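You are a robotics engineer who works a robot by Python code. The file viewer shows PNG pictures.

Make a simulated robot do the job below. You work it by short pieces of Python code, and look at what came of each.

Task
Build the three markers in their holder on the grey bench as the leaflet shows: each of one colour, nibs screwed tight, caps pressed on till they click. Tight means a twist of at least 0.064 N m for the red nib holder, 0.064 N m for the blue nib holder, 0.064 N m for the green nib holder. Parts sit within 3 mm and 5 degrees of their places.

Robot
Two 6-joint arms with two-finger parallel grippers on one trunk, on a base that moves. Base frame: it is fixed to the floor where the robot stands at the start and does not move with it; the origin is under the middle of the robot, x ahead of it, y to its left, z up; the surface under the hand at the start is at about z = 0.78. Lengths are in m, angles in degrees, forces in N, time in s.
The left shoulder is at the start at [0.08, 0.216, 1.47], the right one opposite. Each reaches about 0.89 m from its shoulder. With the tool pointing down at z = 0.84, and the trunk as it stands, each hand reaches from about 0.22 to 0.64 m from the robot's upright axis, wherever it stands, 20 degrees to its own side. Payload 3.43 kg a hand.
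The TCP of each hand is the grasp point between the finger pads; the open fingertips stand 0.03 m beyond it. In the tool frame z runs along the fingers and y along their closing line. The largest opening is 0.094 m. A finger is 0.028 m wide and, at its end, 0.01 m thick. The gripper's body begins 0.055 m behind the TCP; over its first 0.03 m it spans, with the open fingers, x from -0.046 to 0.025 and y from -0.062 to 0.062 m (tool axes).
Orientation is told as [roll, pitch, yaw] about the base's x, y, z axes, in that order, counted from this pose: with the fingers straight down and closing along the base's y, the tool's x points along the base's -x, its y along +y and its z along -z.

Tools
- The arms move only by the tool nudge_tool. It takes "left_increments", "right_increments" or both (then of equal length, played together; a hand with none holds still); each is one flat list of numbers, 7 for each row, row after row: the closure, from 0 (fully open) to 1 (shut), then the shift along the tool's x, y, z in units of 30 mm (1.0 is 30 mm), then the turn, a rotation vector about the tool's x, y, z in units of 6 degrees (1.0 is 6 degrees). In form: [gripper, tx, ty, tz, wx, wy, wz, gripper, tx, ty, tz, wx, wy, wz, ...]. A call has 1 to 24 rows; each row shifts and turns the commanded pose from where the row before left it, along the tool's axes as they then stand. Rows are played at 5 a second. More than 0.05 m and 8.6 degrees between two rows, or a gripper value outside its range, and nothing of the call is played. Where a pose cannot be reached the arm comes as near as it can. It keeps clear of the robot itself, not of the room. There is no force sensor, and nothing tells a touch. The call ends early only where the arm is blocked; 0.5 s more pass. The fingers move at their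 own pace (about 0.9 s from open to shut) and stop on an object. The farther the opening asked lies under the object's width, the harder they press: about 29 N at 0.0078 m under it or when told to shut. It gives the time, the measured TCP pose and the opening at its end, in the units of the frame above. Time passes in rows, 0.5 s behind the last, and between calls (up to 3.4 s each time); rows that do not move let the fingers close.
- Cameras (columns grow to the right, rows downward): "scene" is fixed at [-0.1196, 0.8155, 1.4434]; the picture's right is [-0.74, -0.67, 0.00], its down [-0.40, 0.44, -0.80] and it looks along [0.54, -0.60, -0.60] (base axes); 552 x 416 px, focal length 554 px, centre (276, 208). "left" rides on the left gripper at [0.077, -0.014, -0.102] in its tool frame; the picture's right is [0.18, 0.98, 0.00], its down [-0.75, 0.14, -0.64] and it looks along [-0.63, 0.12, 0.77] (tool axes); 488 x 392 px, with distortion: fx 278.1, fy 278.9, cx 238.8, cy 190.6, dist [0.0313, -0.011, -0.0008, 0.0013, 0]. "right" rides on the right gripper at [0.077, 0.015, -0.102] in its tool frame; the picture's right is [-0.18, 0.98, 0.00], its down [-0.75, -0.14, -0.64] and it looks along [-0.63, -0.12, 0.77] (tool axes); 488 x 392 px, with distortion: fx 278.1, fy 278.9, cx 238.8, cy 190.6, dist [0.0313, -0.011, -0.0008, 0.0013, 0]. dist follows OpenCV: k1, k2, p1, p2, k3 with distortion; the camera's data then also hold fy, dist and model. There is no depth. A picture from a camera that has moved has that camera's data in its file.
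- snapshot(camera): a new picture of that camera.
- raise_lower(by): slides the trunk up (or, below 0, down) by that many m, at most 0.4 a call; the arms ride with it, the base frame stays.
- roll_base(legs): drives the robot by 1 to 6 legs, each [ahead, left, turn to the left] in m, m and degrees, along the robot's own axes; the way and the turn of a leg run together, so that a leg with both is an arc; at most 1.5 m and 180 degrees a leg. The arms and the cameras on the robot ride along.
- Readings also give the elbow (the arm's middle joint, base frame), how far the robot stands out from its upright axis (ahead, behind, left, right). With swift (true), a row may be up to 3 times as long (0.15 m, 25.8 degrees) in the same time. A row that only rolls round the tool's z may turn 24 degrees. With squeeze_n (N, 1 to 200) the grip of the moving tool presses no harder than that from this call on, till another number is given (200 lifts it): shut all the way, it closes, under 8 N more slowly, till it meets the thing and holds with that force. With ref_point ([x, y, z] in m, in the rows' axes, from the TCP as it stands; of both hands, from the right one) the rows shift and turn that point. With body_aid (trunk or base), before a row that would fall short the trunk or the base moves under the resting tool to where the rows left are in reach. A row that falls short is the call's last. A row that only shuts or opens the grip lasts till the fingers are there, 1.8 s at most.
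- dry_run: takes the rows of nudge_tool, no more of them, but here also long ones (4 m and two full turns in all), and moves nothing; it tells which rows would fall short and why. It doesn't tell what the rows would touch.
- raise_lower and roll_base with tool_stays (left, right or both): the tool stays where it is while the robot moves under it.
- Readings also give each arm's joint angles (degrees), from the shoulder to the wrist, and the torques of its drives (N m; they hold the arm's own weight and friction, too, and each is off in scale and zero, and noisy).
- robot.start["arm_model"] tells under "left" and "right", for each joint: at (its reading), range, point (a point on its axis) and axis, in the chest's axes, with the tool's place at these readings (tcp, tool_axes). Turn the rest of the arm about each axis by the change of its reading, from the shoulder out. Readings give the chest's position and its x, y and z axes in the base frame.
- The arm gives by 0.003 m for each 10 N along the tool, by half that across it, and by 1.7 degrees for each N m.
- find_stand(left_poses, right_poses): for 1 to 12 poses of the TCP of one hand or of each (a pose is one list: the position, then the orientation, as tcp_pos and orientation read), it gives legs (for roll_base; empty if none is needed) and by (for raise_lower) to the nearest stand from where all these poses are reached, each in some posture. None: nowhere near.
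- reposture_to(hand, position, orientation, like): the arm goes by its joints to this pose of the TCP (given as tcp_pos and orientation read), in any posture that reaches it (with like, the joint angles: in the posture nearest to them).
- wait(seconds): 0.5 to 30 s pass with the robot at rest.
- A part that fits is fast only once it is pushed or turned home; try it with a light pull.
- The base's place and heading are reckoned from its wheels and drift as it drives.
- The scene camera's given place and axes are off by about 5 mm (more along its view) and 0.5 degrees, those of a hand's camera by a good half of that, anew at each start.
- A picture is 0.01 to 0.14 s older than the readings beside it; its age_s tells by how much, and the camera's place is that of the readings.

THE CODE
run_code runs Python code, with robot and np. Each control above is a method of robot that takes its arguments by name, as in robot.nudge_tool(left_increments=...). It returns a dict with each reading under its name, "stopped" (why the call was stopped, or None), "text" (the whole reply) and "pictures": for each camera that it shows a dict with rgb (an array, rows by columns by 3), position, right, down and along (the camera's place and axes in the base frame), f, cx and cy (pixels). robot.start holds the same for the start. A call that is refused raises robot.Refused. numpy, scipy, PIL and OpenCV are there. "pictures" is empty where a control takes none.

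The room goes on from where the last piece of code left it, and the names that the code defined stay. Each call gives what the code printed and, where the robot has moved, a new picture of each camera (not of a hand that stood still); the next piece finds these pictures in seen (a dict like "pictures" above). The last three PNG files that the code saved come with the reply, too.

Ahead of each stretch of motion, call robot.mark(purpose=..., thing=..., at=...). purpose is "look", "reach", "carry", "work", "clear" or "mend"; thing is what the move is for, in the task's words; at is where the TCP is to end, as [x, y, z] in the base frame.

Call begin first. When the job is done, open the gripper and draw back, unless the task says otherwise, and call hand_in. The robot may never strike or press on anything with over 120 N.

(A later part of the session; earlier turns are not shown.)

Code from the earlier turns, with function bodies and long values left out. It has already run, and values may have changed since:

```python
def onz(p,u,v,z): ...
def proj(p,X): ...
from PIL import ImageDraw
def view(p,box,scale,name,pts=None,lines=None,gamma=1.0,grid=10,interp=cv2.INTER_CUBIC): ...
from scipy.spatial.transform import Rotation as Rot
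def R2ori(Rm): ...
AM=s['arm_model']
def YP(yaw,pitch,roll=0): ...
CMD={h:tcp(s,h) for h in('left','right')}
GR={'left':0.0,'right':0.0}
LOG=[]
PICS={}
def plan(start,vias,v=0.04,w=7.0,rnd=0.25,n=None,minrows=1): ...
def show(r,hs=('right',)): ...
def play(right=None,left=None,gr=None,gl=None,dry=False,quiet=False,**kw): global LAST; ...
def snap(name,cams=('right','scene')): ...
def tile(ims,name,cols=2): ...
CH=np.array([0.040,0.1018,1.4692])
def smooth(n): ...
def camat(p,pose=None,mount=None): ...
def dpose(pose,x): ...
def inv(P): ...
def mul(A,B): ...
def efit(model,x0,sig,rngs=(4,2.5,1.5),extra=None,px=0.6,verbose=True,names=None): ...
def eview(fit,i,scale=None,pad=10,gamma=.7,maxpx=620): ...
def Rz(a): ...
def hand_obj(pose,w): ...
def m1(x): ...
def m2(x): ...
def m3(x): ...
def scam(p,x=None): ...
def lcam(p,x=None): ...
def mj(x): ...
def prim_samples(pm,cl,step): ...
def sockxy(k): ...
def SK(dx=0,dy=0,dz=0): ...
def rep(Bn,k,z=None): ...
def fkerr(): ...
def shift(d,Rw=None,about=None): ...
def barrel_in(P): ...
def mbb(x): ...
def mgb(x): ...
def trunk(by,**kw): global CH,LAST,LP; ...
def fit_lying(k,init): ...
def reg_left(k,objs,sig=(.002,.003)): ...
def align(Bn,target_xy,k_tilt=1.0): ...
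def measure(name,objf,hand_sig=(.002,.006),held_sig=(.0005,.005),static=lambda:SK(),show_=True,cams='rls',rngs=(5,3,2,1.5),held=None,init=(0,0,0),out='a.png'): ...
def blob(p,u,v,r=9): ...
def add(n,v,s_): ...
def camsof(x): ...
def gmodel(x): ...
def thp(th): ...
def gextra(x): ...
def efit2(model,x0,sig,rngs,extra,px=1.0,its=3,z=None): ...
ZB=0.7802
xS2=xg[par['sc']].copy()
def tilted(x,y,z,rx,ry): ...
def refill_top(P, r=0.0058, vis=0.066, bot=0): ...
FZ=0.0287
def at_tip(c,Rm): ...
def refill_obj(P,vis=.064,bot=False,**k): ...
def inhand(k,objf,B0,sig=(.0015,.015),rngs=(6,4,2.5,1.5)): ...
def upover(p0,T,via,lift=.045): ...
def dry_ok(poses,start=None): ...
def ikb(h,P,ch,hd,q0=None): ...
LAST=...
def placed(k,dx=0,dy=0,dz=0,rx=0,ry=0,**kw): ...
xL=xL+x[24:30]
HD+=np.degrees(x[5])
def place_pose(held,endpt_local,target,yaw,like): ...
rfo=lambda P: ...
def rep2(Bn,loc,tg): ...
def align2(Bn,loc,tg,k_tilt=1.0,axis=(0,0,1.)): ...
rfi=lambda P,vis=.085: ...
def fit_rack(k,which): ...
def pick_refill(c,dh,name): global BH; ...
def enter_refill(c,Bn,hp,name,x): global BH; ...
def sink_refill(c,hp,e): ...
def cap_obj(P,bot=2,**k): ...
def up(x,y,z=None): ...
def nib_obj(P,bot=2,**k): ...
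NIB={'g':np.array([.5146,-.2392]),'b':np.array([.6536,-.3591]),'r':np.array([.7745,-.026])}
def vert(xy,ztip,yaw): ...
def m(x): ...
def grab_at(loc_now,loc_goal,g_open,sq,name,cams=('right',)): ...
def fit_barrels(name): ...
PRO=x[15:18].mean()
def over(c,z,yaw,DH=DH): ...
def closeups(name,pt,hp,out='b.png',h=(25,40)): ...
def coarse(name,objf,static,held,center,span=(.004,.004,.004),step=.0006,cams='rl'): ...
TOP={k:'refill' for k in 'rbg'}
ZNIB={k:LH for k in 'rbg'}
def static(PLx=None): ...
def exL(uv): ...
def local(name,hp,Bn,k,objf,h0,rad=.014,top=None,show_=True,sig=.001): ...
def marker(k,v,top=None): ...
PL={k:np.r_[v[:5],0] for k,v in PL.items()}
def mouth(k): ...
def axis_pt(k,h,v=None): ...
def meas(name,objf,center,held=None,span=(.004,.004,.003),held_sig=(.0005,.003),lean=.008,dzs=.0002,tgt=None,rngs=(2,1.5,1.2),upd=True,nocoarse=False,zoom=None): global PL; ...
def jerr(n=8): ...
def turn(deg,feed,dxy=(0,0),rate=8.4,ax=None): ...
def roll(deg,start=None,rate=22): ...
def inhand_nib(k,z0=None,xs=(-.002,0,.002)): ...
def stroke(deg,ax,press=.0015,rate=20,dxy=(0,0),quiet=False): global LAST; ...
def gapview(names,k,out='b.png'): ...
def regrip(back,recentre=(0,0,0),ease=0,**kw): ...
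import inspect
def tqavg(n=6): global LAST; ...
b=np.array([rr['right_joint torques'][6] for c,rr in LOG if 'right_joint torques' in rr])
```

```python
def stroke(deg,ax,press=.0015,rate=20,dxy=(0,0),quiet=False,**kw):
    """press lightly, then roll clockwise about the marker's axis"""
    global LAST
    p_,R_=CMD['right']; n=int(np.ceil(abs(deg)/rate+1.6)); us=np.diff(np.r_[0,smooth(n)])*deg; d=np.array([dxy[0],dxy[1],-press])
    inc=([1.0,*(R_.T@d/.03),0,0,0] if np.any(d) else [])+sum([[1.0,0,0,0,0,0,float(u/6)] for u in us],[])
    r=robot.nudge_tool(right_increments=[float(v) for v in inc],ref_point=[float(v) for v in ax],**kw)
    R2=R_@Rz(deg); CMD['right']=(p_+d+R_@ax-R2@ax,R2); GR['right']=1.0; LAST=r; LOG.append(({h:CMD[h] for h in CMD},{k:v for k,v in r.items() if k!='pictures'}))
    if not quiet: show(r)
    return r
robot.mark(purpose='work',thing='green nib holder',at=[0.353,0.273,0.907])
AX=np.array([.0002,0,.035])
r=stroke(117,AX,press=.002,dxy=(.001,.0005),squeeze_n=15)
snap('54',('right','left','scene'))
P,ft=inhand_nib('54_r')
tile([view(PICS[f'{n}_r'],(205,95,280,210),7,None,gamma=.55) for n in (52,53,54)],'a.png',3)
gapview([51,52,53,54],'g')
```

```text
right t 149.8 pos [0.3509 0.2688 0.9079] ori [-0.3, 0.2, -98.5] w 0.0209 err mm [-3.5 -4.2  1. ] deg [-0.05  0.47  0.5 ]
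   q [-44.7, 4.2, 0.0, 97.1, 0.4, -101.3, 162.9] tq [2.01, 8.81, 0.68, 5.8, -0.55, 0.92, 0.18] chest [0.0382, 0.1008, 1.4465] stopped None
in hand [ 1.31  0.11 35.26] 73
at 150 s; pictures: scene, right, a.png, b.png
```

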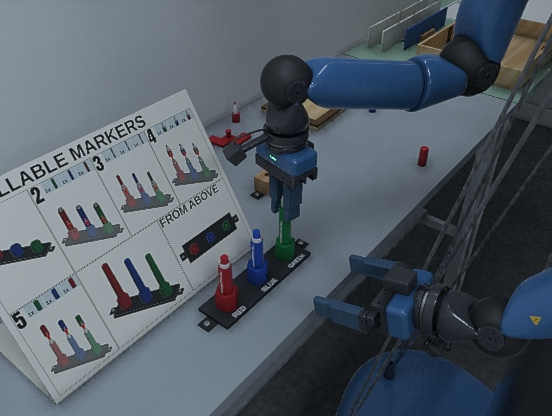

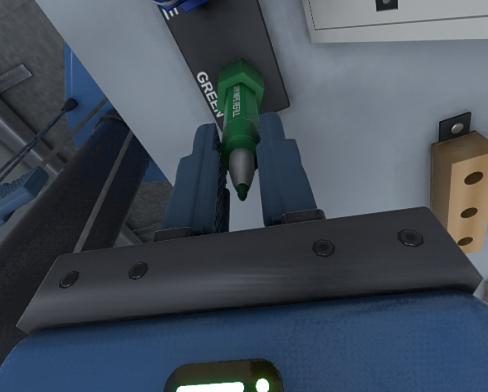

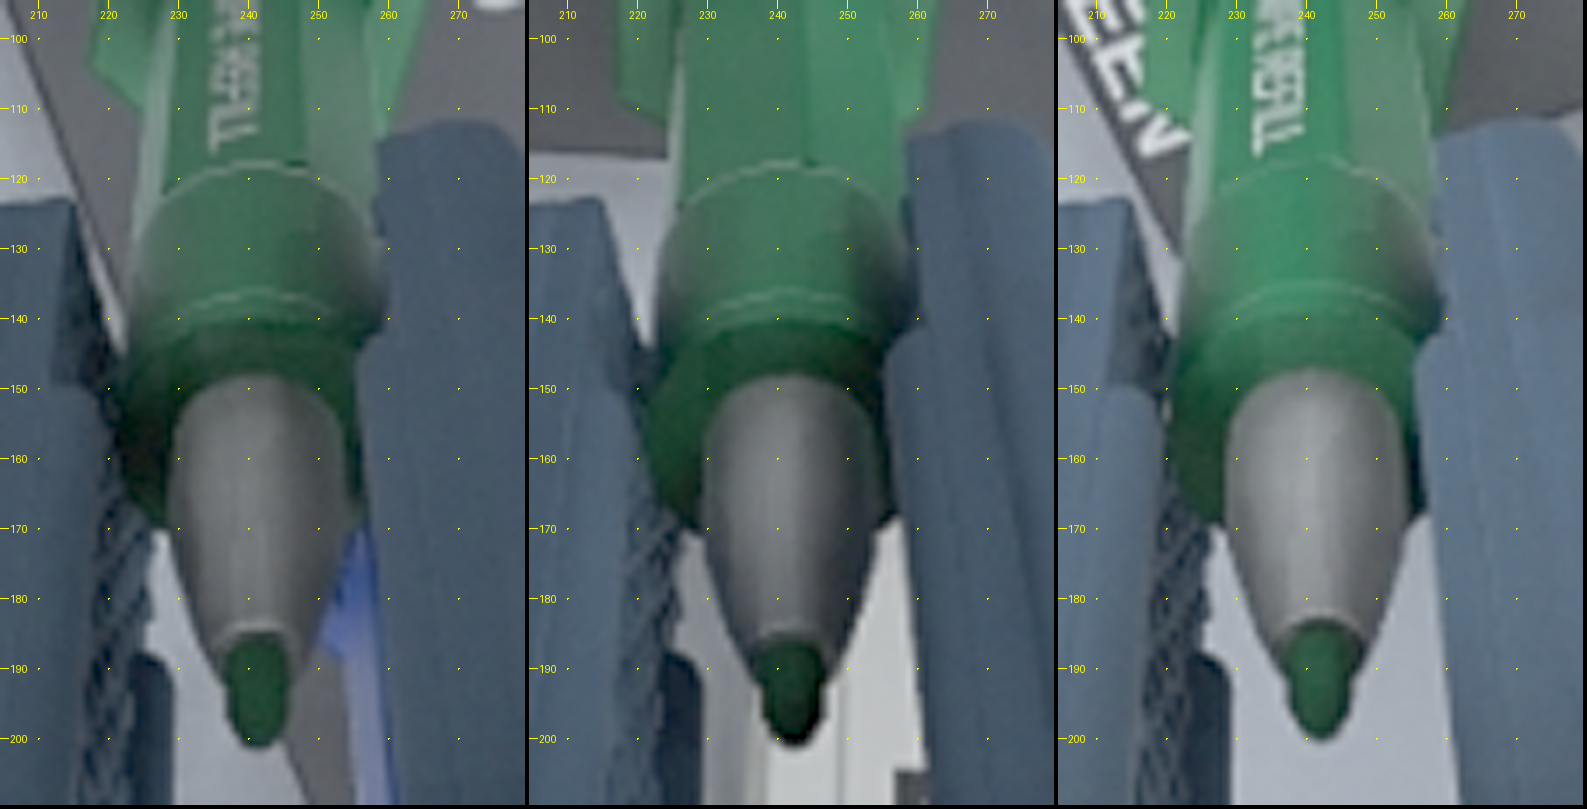

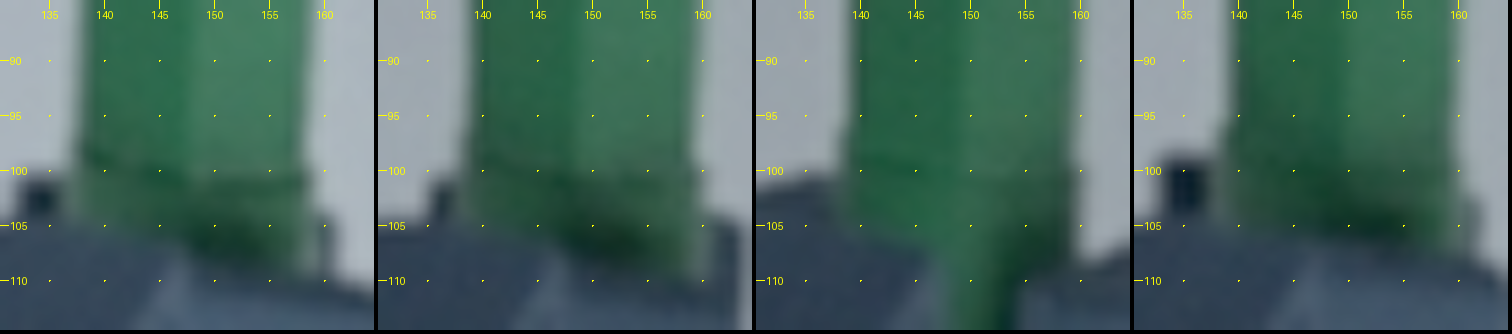

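```python
T=tqavg(3)
```

```text
[0.16 0.14 0.16] mean [ 2.1    8.89   0.627  5.68  -0.54   0.81   0.153] t 151.3 [-44.7, 4.2, 0.0, 97.2, 0.4, -101.2, 162.9]
at 151 s; pictures: scene
```

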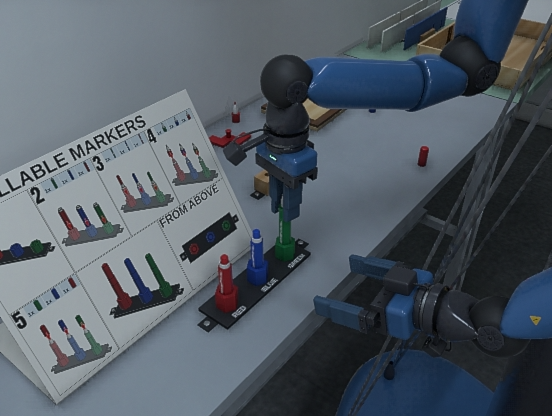

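```python
TOP['g']='nib'
print(CH,HD)
cands=[]
for k,p in PICS.items():
    if k.endswith('_r') and 'cmd' in p:
        try:
            cm=camat(p,p['cmd']); 
            for c in 'br':
                P=np.r_[NIB[c],ZB+.02]; u,v=proj(cm,P)[0]; d=P-cm['position']
                if d@cm['along']>0 and 10<u<478 and 10<v<230: cands.append((c,k,round(float(np.linalg.norm(d)),2),int(u),int(v)))
        except Exception as e: print(k,e)
print(sorted(cands))
tile([view(PICS['40_r'],None,2,None,gamma=.7)],'a.png',1)
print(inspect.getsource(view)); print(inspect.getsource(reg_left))
```

```text
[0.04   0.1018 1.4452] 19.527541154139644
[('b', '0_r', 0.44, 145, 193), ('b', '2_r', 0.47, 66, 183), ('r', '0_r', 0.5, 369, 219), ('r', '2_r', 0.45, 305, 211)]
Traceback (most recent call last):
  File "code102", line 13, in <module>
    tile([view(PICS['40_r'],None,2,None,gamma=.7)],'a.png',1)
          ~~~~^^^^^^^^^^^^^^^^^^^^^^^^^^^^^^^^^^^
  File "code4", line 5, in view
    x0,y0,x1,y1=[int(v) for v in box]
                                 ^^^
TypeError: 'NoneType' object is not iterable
at 151 s; pictures: none, as the robot has not moved
```

```python
tile([view(PICS[k],(0,0,488,392),2,None,gamma=.7) for k in ('0_r','40_r')],'a.png',2)
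tile([view(PICS['54_s'],(180,60,480,220),5,None,gamma=.7)],'b.png',1)
```

```text
at 151 s; pictures: a.png, b.png
```

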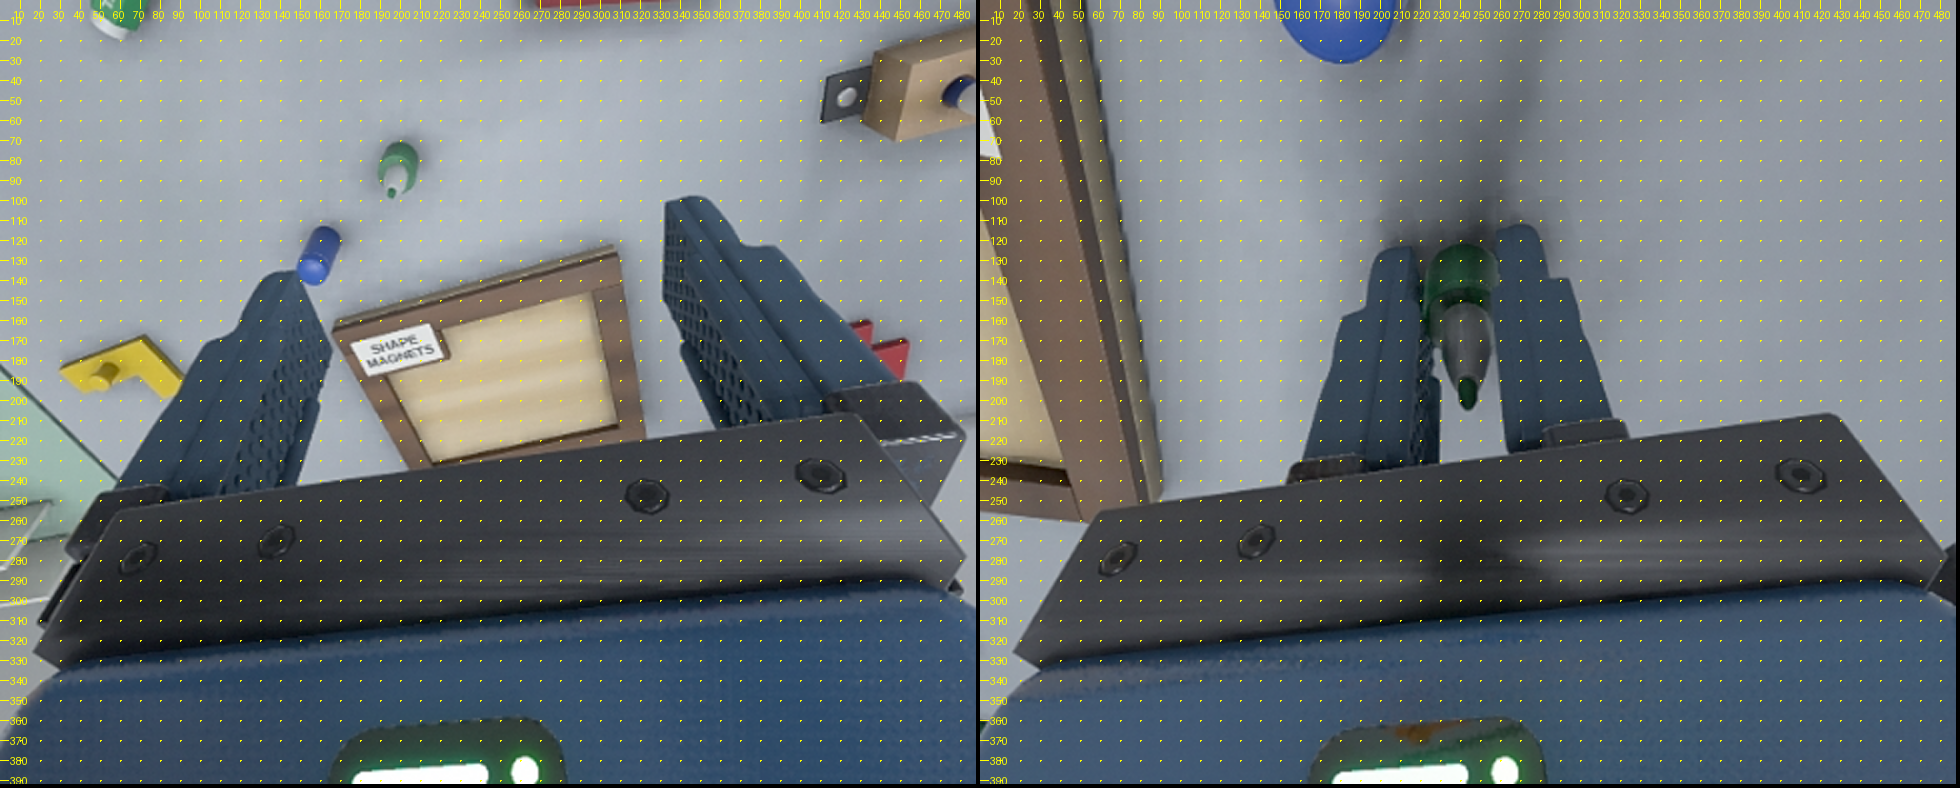

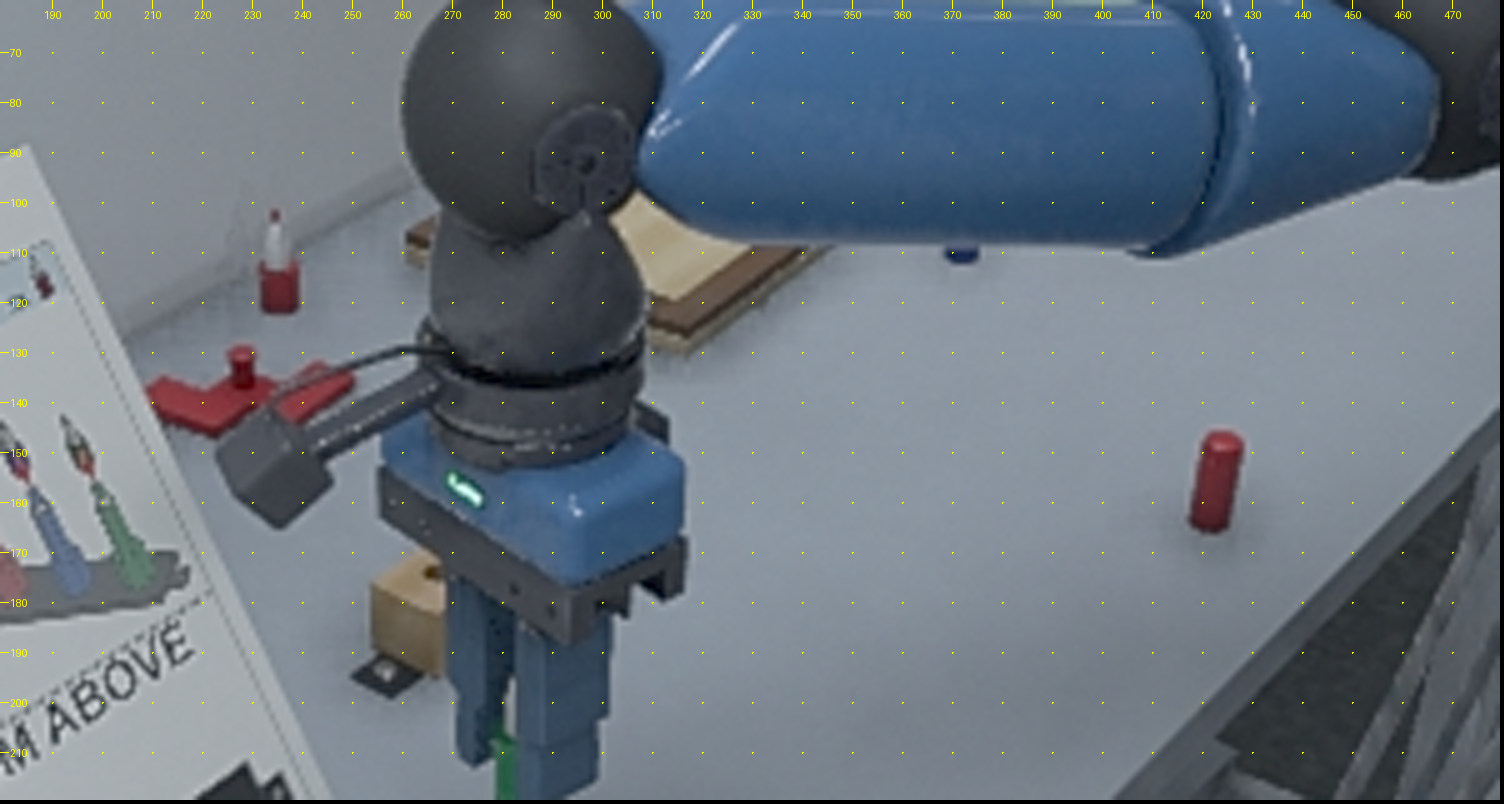

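```python
print([k for k in PICS if k.endswith('_s')])
tile([view(PICS[k],(290,50,450,150),6,None,gamma=.7) for k in ('0_s','30_s' if '30_s' in PICS else '5_s')],'a.png',1)
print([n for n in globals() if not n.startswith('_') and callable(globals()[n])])
```

```text
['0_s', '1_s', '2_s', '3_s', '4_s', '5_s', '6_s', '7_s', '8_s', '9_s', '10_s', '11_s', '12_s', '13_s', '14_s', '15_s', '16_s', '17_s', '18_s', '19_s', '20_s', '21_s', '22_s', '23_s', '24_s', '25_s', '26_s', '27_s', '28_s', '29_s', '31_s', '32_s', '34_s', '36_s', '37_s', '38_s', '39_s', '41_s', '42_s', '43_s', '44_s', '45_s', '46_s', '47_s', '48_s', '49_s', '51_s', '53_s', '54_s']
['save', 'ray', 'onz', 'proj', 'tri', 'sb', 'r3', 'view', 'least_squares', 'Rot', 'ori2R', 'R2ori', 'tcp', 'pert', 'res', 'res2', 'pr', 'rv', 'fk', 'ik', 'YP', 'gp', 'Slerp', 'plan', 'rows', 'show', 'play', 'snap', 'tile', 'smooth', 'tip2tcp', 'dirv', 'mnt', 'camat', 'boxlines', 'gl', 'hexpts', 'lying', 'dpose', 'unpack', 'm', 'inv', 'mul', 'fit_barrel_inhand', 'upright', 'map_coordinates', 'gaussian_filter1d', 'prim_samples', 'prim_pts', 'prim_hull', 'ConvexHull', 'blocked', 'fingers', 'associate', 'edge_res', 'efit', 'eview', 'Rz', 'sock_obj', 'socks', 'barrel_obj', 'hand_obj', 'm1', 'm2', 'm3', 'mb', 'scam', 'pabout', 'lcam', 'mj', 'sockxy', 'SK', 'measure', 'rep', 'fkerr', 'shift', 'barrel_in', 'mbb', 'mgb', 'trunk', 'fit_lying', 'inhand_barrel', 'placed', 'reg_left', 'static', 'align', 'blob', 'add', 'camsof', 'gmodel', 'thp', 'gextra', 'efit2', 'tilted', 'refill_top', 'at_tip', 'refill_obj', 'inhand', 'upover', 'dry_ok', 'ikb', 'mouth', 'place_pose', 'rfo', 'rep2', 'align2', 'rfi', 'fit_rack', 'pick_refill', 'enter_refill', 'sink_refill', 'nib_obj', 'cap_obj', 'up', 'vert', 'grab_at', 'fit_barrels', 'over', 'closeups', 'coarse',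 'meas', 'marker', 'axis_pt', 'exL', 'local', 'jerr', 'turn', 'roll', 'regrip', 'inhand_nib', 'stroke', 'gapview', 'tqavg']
at 151 s; pictures: a.png
```

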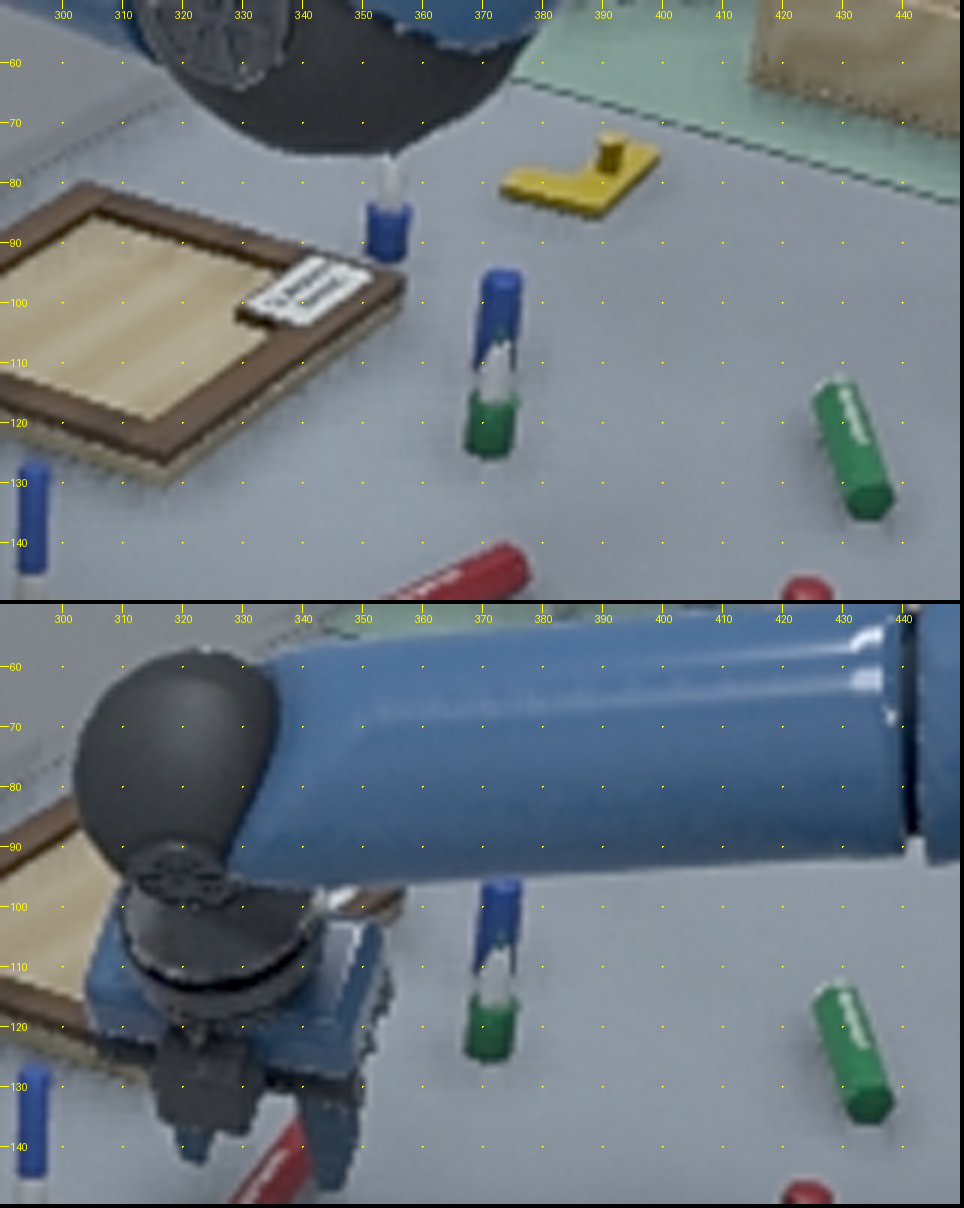

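```python
cs=scam(PICS['0_s'],xS2)
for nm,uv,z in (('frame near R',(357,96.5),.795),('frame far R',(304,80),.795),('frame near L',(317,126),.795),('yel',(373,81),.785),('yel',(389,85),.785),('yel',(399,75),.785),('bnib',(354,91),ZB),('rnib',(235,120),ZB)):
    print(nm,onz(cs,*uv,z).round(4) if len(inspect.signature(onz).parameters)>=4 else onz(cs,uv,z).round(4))
print(AM['right']['range'])
q=np.array(LAST['right_joint angles'])
def chk(P,dz,q0=None,j7=None):
    q0=np.array([0,20,0,80,0,-90,0.]) if q0 is None else np.array(q0,float)
    if j7 is not None: q0[6]=j7
    qi,e=ikb('right',P,CH+[0,0,dz],HD,q0); return qi.round(1),round(e,2)
for dz in (0,-.03,-.04,-.05,-.06,-.1):
    print('dz',dz,'nib',chk(vert(NIB['b'],ZB+.006,85),dz,j7=-110),'pre',chk(vert(NIB['b'],ZB+.04,85),dz,j7=-110)[1])
    print('     over b',chk(vert(mouth('b'),.8955+.006,232),dz,j7=-160),'over g hi',chk(vert(mouth('g'),.93+.006,225),dz,j7=-160), 'over r',chk(vert(mouth('r'),.8955+.006,236),dz,j7=-160))
```

```text
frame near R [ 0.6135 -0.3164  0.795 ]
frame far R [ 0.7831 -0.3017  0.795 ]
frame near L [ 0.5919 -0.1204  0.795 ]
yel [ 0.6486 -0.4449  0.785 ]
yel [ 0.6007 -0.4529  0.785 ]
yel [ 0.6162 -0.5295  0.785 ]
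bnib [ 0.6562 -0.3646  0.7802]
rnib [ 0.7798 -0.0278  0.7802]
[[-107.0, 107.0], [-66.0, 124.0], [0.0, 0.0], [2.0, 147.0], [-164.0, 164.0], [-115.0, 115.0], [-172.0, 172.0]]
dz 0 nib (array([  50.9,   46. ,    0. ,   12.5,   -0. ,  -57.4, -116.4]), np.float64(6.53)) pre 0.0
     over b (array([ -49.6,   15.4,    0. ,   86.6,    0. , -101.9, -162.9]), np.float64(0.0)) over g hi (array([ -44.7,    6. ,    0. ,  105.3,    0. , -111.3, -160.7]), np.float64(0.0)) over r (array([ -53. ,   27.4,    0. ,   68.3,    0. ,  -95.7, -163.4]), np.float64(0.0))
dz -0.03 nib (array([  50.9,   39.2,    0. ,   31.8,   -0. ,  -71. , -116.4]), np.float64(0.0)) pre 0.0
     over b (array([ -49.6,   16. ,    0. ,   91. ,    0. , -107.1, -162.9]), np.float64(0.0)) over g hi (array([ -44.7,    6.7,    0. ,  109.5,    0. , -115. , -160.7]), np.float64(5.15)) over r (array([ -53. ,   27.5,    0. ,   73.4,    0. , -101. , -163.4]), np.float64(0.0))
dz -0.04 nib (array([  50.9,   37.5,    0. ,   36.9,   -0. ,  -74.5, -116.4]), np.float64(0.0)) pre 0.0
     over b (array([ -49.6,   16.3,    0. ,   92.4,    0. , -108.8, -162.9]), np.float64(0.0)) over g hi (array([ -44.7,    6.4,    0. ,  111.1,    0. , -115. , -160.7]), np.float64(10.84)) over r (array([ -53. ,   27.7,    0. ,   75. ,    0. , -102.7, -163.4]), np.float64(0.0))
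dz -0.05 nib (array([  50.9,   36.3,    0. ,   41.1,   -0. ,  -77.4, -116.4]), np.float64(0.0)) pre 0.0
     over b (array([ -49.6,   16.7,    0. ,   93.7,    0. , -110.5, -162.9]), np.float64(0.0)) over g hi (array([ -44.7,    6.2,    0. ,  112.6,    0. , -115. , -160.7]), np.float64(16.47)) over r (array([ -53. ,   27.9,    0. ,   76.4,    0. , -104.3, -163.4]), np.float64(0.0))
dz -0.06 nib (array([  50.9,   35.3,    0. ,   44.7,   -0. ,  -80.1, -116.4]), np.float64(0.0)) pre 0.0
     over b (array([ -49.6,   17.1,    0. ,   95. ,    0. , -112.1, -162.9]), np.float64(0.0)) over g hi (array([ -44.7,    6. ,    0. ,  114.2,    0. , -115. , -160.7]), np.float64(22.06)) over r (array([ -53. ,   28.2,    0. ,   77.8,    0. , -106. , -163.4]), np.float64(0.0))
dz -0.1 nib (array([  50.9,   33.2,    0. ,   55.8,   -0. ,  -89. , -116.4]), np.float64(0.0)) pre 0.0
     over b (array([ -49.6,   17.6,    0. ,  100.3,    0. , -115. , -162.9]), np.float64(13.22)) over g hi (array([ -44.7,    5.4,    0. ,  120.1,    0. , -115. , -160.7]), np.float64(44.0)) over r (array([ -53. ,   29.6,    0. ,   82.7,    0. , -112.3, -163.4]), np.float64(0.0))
at 151 s; pictures: none, as the robot has not moved
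```

```python
cl=lcam(PICS['54_l'],xL); print(cl['position'])
im=view(PICS['54_l'],(0,0,488,392),2,None,gamma=.7); d=ImageDraw.Draw(im)
for k in 'rbg':
    for z in (.8715,.895,.92,.94):
        for dz,col in((0,'yellow'),(.03,'cyan')):
            u,v=proj(cl,np.r_[mouth(k)[:2],z+dz])[0]; X=2*u+(4 if dz else 0); d.ellipse([X-3,2*v-3,X+3,2*v+3],fill=col)
tile([im],'a.png',1)
p0,R0=CMD['right']
vias=[(p0+[-.001,-.001,.065],R0),(np.array([.42,.12,.975]),YP(-60,0)),(np.array([.56,-.17,.95]),YP(20,0)),vert(NIB['b']+[-.003,.003],.875,80)]
pl=plan(CMD['right'],vias,v=.045,w=8.3); print(len(pl))
q=np.array(LAST['right_joint angles'])
for P in pl:
    q,e=ikb('right',P,CH,HD,q); print(P[0].round(3),q.round(0),round(e,2))
```

```text
[0.06225865 0.29920583 0.81667132]
28
[0.354 0.273 0.924] [ -45.    5.    0.   99.   -0. -104.  163.] 0.0
[0.354 0.271 0.955] [ -45.    5.    0.  104.   -0. -109.  164.] 0.0
[0.359 0.258 0.972] [ -43.    5.    0.  108.   -0. -113.  167.] 0.0
[0.368 0.238 0.973] [ -40.    3.    0.  111.   -0. -113.  172.] 1.12
[0.377 0.218 0.973] [ -36.    1.    0.  113.    1. -113.  172.] 16.44
[0.386 0.197 0.973] [ -31.   -1.    0.  115.    1. -114.  172.] 30.8
[0.395 0.176 0.974] [ -26.   -3.    0.  117.    2. -114.  172.] 41.1
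[0.405 0.154 0.974] [ -21.   -5.    0.  119.    2. -114.  172.] 43.53
[0.416 0.131 0.973] [ -17.   -6.    0.  120.    2. -114.  172.] 38.31
[0.427 0.106 0.972] [ -14.   -7.    0.  121.    1. -114.  172.] 25.69
[0.439 0.081 0.971] [ -11.   -7.    0.  121.    0. -113.  172.] 5.89
[0.452 0.054 0.969] [  -6.   -8.    0.  121.   -0. -113.  165.] 0.0
[0.465 0.026 0.967] [  -0.   -8.    0.  121.    0. -113.  153.] 0.0
[ 0.48  -0.003  0.964] [   6.   -7.    0.  120.    0. -112.  139.] 0.0
[ 0.494 -0.032  0.962] [  12.   -6.    0.  118.    0. -112.  125.] 0.0
[ 0.508 -0.062  0.959] [  17.   -4.    0.  116.    0. -111.  111.] 0.0
[ 0.522 -0.091  0.957] [  22.   -2.    0.  113.    0. -111.   98.] 0.0
[ 0.535 -0.119  0.953] [  27.    0.    0.  110.    0. -110.   85.] 0.0
[ 0.549 -0.147  0.95 ] [  31.    3.    0.  106.    0. -109.   73.] 0.0
[ 0.562 -0.174  0.945] [  35.    6.    0.  102.    0. -108.   62.] 0.0
[ 0.575 -0.201  0.941] [  38.    9.    0.   97.    0. -106.   51.] 0.0
[ 0.588 -0.227  0.935] [  40.   12.    0.   92.    0. -104.   40.] 0.0
[ 0.6   -0.252  0.929] [  43.   15.    0.   86.    0. -102.   29.] 0.0
[ 0.612 -0.277  0.923] [ 45.  19.   0.  80.   0. -99.  19.] 0.0
[ 0.624 -0.302  0.917] [ 47.  23.   0.  73.   0. -96.   9.] 0.0
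[ 0.637 -0.327  0.911] [ 49.  27.   0.  65.   0. -93.  -1.] 0.0
[ 0.646 -0.346  0.906] [ 50.  31.   0.  58.   0. -89.  -9.] 0.0
[ 0.651 -0.356  0.904] [ 51.  33.   0.  54.   0. -88. -12.] 0.0
at 151 s; pictures: a.png
```

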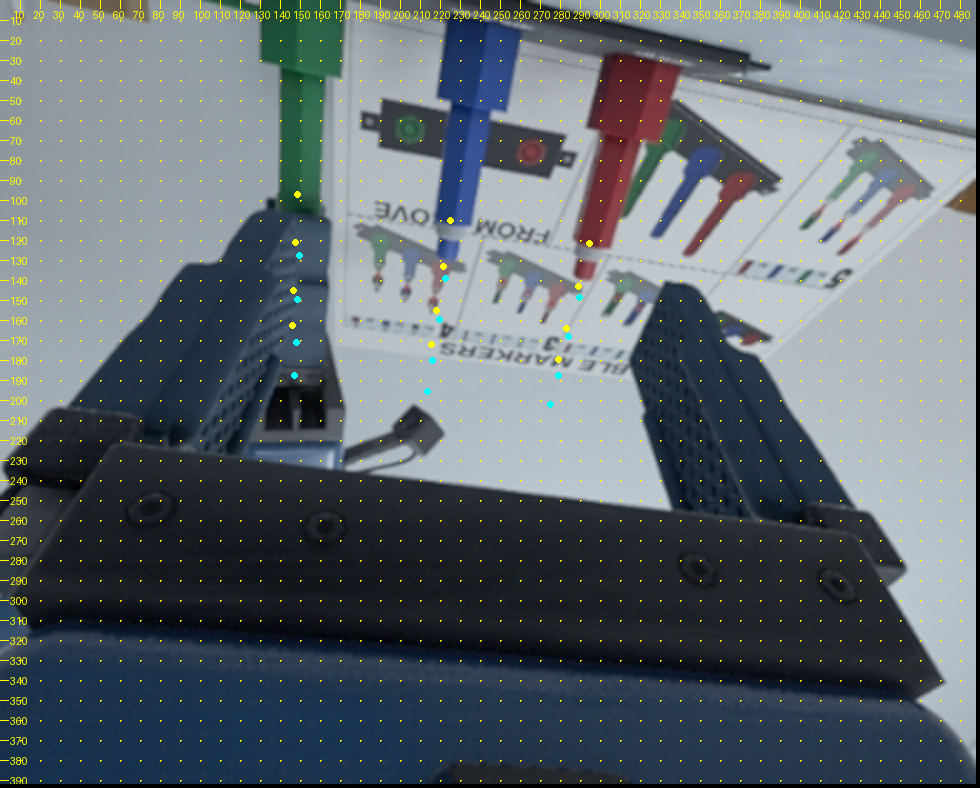

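```python
print([np.round(R2ori(v[1]),1) for v in vias]); print([float(np.round(R2ori(P[1])[2],0)) for P in pl]); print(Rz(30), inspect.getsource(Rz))
```

```text
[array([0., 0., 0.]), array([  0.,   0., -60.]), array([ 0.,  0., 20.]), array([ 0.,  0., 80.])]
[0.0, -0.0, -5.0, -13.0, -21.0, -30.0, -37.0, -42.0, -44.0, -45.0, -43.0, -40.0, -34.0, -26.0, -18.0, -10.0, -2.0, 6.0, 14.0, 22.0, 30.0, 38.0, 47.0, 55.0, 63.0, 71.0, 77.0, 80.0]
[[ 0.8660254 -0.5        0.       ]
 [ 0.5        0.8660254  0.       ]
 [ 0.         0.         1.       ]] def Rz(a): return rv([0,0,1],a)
at 151 s; pictures: none, as the robot has not moved
```

```python
R0=np.diag([-1.,1,-1])
import types
def gl_names(co):
    s=set(co.co_names)
    for c_ in co.co_consts:
        if isinstance(c_,types.CodeType): s|=gl_names(c_)
    return s
use=set()
for n_ in ['play','plan','rows','show','snap','tile','view','efit','eview','camat','lcam','scam','hand_obj','fingers','nib_obj','cap_obj','up','static','marker','mouth','axis_pt','grab_at','inhand','inhand_nib','over','meas','rep2','align2','closeups','turn','stroke','regrip','gapview','ikb','ik','fk','ori2R','R2ori','tcp','associate','edge_res','proj','ray','coarse','placed','SK','sock_obj','barrel_obj','refill_obj','dpose','pabout','exL','prim_samples','prim_pts','prim_hull','blocked','vert','at_tip','trunk','reg_left','mnt','sockxy']:
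    use|=gl_names(globals()[n_].__code__)
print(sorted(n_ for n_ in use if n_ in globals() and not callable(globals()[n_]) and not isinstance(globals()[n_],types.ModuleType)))
pa,Ra=CMD['right']
vias=[(pa+[-.001,-.001,.062],Ra),(np.array([.43,.12,.965]),YP(-60,0)),(np.array([.56,-.17,.95]),YP(20,0)),vert(NIB['b']+[-.003,.003],.848,80)]
pl=plan(CMD['right'],vias,v=.045,w=8.3); print(len(pl))
qq=np.array(LAST['right_joint angles'])
for P in pl:
    qq,e=ikb('right',P,CH,HD,qq); print(P[0].round(3),qq.round(0),round(e,2))
```

```text
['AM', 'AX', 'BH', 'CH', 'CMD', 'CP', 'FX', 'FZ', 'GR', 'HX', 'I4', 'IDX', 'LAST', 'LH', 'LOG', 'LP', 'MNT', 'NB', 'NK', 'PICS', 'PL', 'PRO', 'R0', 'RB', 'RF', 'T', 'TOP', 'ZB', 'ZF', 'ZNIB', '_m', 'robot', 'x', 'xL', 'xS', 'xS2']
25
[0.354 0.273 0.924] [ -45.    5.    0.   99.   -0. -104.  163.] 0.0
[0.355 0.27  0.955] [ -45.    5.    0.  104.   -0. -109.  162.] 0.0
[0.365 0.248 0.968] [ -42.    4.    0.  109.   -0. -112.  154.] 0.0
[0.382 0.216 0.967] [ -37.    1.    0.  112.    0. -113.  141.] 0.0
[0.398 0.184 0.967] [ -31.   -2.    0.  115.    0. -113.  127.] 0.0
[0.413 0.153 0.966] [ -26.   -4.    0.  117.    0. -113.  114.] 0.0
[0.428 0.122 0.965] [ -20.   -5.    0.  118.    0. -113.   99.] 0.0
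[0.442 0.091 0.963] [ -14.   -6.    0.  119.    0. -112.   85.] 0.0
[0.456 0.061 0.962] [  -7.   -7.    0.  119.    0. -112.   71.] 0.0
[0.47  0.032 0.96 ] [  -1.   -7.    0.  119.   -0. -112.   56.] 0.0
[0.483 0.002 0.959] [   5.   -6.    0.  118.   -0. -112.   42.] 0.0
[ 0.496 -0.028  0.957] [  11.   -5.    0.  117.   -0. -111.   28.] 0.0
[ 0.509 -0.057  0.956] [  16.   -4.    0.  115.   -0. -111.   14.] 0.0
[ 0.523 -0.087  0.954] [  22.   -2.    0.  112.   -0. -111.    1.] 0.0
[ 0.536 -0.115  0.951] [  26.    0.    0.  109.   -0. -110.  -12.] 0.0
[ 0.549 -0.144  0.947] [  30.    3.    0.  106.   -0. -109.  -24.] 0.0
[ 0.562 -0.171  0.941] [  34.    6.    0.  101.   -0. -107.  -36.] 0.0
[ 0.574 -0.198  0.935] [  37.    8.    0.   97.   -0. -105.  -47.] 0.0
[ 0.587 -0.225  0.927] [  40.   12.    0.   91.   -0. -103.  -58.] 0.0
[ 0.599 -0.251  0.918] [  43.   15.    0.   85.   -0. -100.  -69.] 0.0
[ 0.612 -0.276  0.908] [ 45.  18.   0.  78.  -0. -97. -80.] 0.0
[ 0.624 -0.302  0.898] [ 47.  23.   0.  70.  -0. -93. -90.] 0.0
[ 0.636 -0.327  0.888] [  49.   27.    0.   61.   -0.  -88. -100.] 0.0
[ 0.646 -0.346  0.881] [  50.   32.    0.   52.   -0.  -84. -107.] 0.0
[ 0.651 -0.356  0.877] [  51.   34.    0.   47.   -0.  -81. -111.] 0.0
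at 151 s; pictures: none, as the robot has not moved
```

```python
play(right=pl[:24],gr=.55,dry=True)
robot.mark(purpose='clear',thing='green nib holder',at=[0.354,0.272,0.965])
r=play(right=[CMD['right']]+pl[:3],gr=.55,quiet=True) if False else None
robot.mark(purpose='clear',thing='green nib holder',at=[float(v) for v in CMD['right'][0]])
r=play(right=[CMD['right']],gr=.55)
robot.mark(purpose='reach',thing='blue nib holder',at=[0.651,-0.356,0.877])
pl=plan(CMD['right'],vias,v=.045,w=8.5,n=24)
r=play(right=pl,gr=.55)
snap('55',('right','left','scene'))
```

```text
DRY 24 every row is in reach
right t 152.0 pos [0.3539 0.2697 0.9087] ori [0.1, 0.2, -99.0] w 0.0428 err mm [-0.5 -3.3  1.8] deg [-0.11  0.07 -0.  ]
   q [-44.9, 4.3, 0.0, 97.0, 0.0, -101.1, 163.2] tq [-0.04, 7.63, 0.64, 5.59, -0.07, 0.1, 0.03] chest [0.0401, 0.1003, 1.4463] stopped None
right t 157.3 pos [ 0.6489 -0.3596  0.8779] ori [0.1, 0.1, 80.1] w 0.0428 err mm [-1.7 -3.5  1.2] deg [-0.08  0.12  0.1 ]
   q [51.0, 34.1, 0.0, 47.4, 0.0, -81.6, -111.6] tq [-0.01, 14.09, 0.73, 5.37, -0.07, -0.01, 0.02] chest [0.0398, 0.1, 1.4463] stopped None
at 157 s; pictures: scene, right
```

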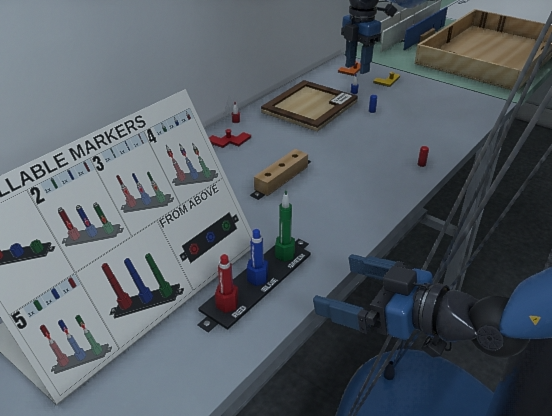

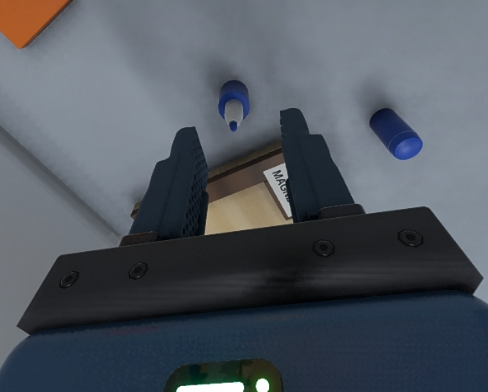

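```python
def prefit(k,objf,xy,sg=(.004,.004,.0007),rngs=(8,5,3,2,1.5),box=None):
    p=PICS[k]; W_=up(*xy)
    def m_(x): 
        hp=dpose(p['cmd'],x[:6]); return [(camat(p,hp),[objf(W_),hand_obj(hp,p['w'])])]
    x,sd,ft=efit(m_,np.zeros(6),[*sg,.002,.002,.002],rngs=rngs,names='x y z rx ry rz'.split())
    hp=dpose(p['cmd'],x[:6]); loc=mul(inv(hp),W_); print('loc mm',(loc[0]*1000).round(2)); return loc,ft,hp
loc,ft,hp=prefit('55_r',nib_obj,NIB['b'])
```

```text
rms px [(122, 0.26)]
x=-0.0012±0.0002; y=-0.0012±0.0003; z=0.0009±0.0005; rx=-0.0016±0.0019; ry=-0.0000±0.0018; rz=-0.0000±0.0020
loc mm [ 0.85 -4.42 97.37]
at 157 s; pictures: none, as the robot has not moved
```

```python
robot.mark(purpose='reach',thing='blue nib holder',at=[0.655,-0.357,0.815])
trunk(-.03)
snap('56',('right','left','scene'))
loc,ft,hp=prefit('56_r',nib_obj,NIB['b'])
tile([eview(ft,0)],'a.png',1)
```

```text
right t 158.4 pos [ 0.6481 -0.3597  0.8474] ori [0.1, 0.1, 80.0] w 0.0428 err mm [-2.5 -3.6  0.7] deg [-0.08  0.12 -0.  ]
   q [51.0, 34.1, 0.0, 47.3, -0.1, -81.4, -111.5] tq [0.39, 14.93, 0.64, 5.04, 0.01, 0.13, -0.02] chest [0.0401, 0.0994, 1.4155] stopped None
left t 158.4 pos [0.1736 0.325  0.8395] ori [0.6, -77.0, 7.1] w 0.0941 err mm [-1.5  1.4  0.7] deg [0.13 0.03 0.68]
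   q [6.3, -49.4, 0.0, 89.4, -28.0, 39.7, 17.9] tq [-0.08, -8.7, -0.21, 4.72, 0.17, 1.13, -0.2] chest [0.0401, 0.0994, 1.4155] stopped None
[-0.748, 0.092]
rms px [(143, 0.28)]
x=-0.0014±0.0001; y=-0.0012±0.0002; z=0.0009±0.0005; rx=-0.0012±0.0018; ry=0.0003±0.0017; rz=-0.0000±0.0020
loc mm [ 0.88 -4.65 67.4 ]
at 158 s; pictures: scene, right, left, a.png
```

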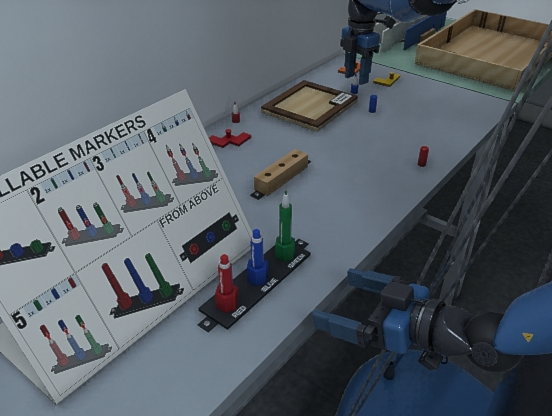

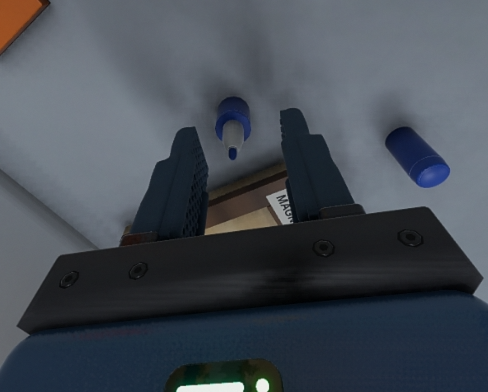

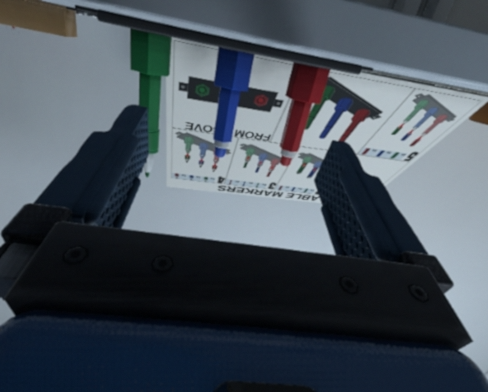

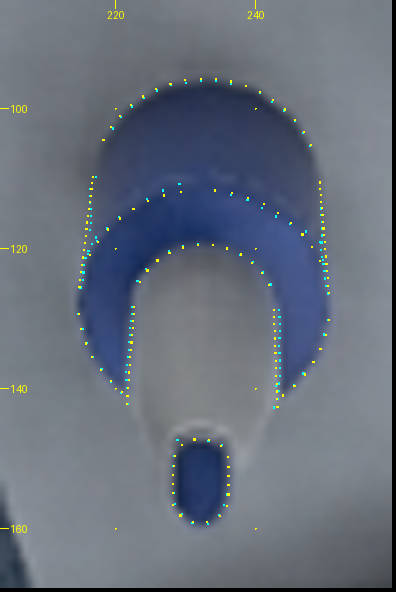

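```python
r=grab_at(loc[0],np.array([0.0002,-0.0003,FZ+.006]),.55,10,'57',('right','scene'))
BH=(np.array([0,0,.035]),np.diag([-1.,1,-1]))
P,ft=inhand_nib('57_r'); BH=P; print(np.degrees(Rot.from_matrix(P[1]@np.diag([-1.,1,-1])).as_rotvec()).round(2))
tile([eview(ft,0)],'a.png',1)
```

```text
right t 161.3 pos [ 0.6514 -0.3607  0.8157] ori [0.1, 0.1, 80.0] w 0.0206 err mm [-3.4 -3.2  1.7] deg [-0.08  0.12 -0.  ]
   q [51.0, 39.1, 0.0, 32.0, -0.1, -71.2, -111.4] tq [0.29, 14.99, 0.47, 4.68, -0.02, 0.14, -0.03] chest [0.0403, 0.0994, 1.4155] stopped None
in hand [ 0.66  0.08 34.75] 68
[ 0.   -0.25 -0.  ]
at 161 s; pictures: scene, right, a.png
```

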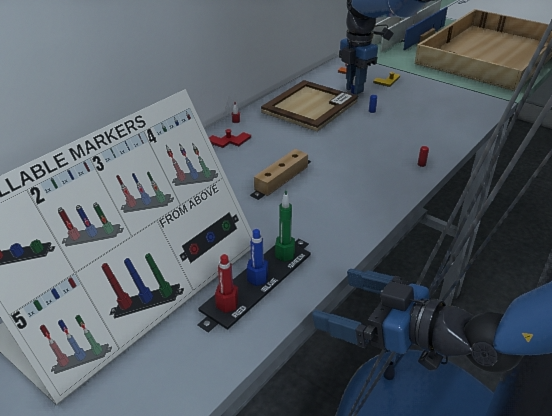

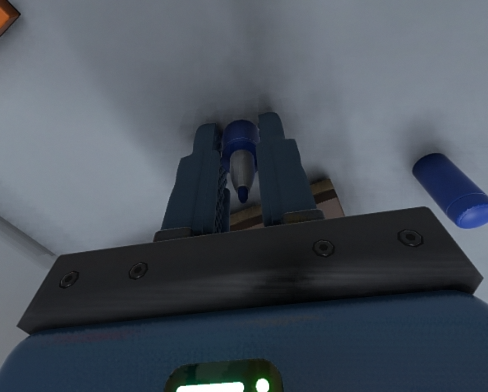

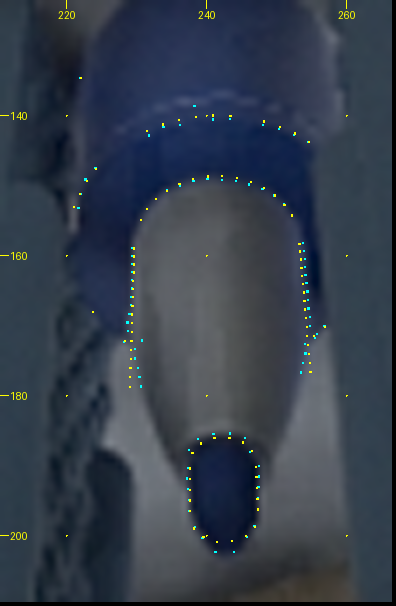

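```python
def reg2(name,free='',sigL=(.001,.0015),upd=True,zn=''):
    """side camera + barrels from the left and scene pictures"""
    global xL,PL
    pL,pS=PICS[name+'_l'],PICS[name+'_s']; Z0=dict(ZNIB)
    def pls(x): return {k:PL[k]+x[12+6*i:18+6*i] for i,k in enumerate('rbg')}
    def m_(x):
        for i,k in enumerate('rbg'): ZNIB[k]=Z0[k]+x[30+i]
        st=static(pls(x)); ZNIB.update(Z0)
        return [(lcam(pL,xL+x[:6]),st,exL),(scam(pS,xS2+x[6:12]),st)]
    sg=[sigL[0]]*3+[sigL[1]]*3+[.0005]*3+[.0005]*3+sum([([.0004,.0004,.0002,.012,.012,5] if k in free else [.0002,.0002,.0001,.003,.003,2]) for k in 'rbg'],[])+[.001 if k in zn else 1e-6 for k in 'rbg']
    x,sd,ft=efit(m_,np.zeros(33),sg,rngs=(3,2,1.5,1.2))
    print('dL',(x[:3]*1000).round(2),np.degrees(x[3:6]).round(2),'dS',(x[6:9]*1000).round(2),'dZNIB',(x[30:]*1000).round(2))
    for k in 'rbg': print(k,(pls(x)[k][:5]*1000).round(1),pls(x)[k][5].round(1))
    if upd: xL=xL+x[:6]; PL=pls(x)
    return x,ft
xx,ft=reg2('56','g',zn='g')
tile([eview(ft,0,maxpx=800),eview(ft,1,maxpx=800)],'a.png',2)
print(mouth('b'))
pa,Ra=CMD['right']
DH=np.array([0,-.002,-.0005])
goal=over('b',mouth('b')[2]+PRO+.005,231.5,DH)
print(goal[0])
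vias=[(pa+[-.004,.004,.06],Ra),(np.array([.56,-.16,.925]),YP(120,0)),(np.array([.44,.14,.945]),YP(180,0)),(np.array([.40,.275,.95]),YP(210,0)),(goal[0]+[.012,-.004,.012],YP(229,0)),goal]
pl=plan(CMD['right'],vias,v=.047,w=8.5); print(len(pl))
qq=np.array(LAST['right_joint angles'])
for P in pl:
    qq,e=ikb('right',P,CH,HD,qq); print(P[0].round(3),qq.round(0),round(e,2),'to green',np.linalg.norm(P[0][:2]-mouth('g')[:2]).round(3))
```

```text
rms px [(461, 0.28), (374, 0.31)]
dL [-0.43 -1.04  0.37] [ 0.01 -0.02 -0.01] dS [-0.02  0.15 -0.1 ] dZNIB [ 0.    0.   -0.11]
r [-0.5 -0.6  0.9 -4.5  3.4] 2.0
b [-0.8  0.6  1.1  8.7  9.5] 2.6
g [ 0.9 -0.1  1.4  3.8 -3.1] -5.6
[0.34759215 0.34583648 0.8789368 ]
[0.3471185  0.34737207 0.93098817]
21
[ 0.654 -0.356  0.832] [  51.   36.    0.   41.   -0.  -77. -111.] 0.0 to green 0.695
[ 0.65  -0.35   0.864] [  50.   32.    0.   54.   -0.  -86. -112.] 0.0 to green 0.688
[ 0.634 -0.318  0.883] [  48.   26.    0.   68.   -0.  -94. -116.] 0.0 to green 0.653
[ 0.615 -0.277  0.894] [  45.   19.    0.   80.   -0.  -99. -121.] 0.0 to green 0.608
[ 0.596 -0.237  0.905] [  41.   14.    0.   90.   -0. -103. -126.] 0.0 to green 0.562
[ 0.577 -0.195  0.914] [  37.    9.    0.   98.   -0. -107. -130.] 0.0 to green 0.517
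[ 0.559 -0.154  0.921] [  32.    5.    0.  104.   -0. -109. -133.] 0.0 to green 0.472
[ 0.541 -0.112  0.927] [  26.    1.    0.  109.   -0. -111. -136.] 0.0 to green 0.427
[ 0.524 -0.07   0.931] [  19.   -1.    0.  113.   -0. -112. -137.] 0.0 to green 0.382
[ 0.507 -0.028  0.934] [  11.   -3.    0.  116.   -0. -113. -138.] 0.0 to green 0.336
[0.49  0.014 0.937] [   3.   -4.    0.  117.   -0. -113. -138.] 0.0 to green 0.291
[0.473 0.056 0.939] [  -5.   -4.    0.  118.   -0. -114. -139.] 0.0 to green 0.246
[0.457 0.098 0.942] [ -13.   -3.    0.  117.    0. -114. -139.] 0.0 to green 0.201
[0.442 0.139 0.944] [ -20.   -1.    0.  116.    0. -114. -140.] 0.0 to green 0.159
[0.429 0.178 0.946] [ -27.    1.    0.  113.    0. -114. -142.] 0.0 to green 0.12
[0.417 0.217 0.948] [ -32.    5.    0.  109.    0. -114. -145.] 0.0 to green 0.084
[0.405 0.254 0.949] [ -37.    8.    0.  105.    0. -113. -149.] 0.0 to green 0.055
[0.391 0.289 0.948] [ -41.   11.    0.  101.    0. -112. -153.] 0.0 to green 0.042
[0.373 0.32  0.945] [ -45.   14.    0.   96.    0. -111. -158.] 0.0 to green 0.053
[0.359 0.342 0.942] [ -48.   17.    0.   92.    0. -109. -161.] 0.0 to green 0.072
[0.347 0.347 0.931] [ -50.   16.    0.   91.    0. -107. -162.] 0.0 to green 0.077
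at 161 s; pictures: a.png
```

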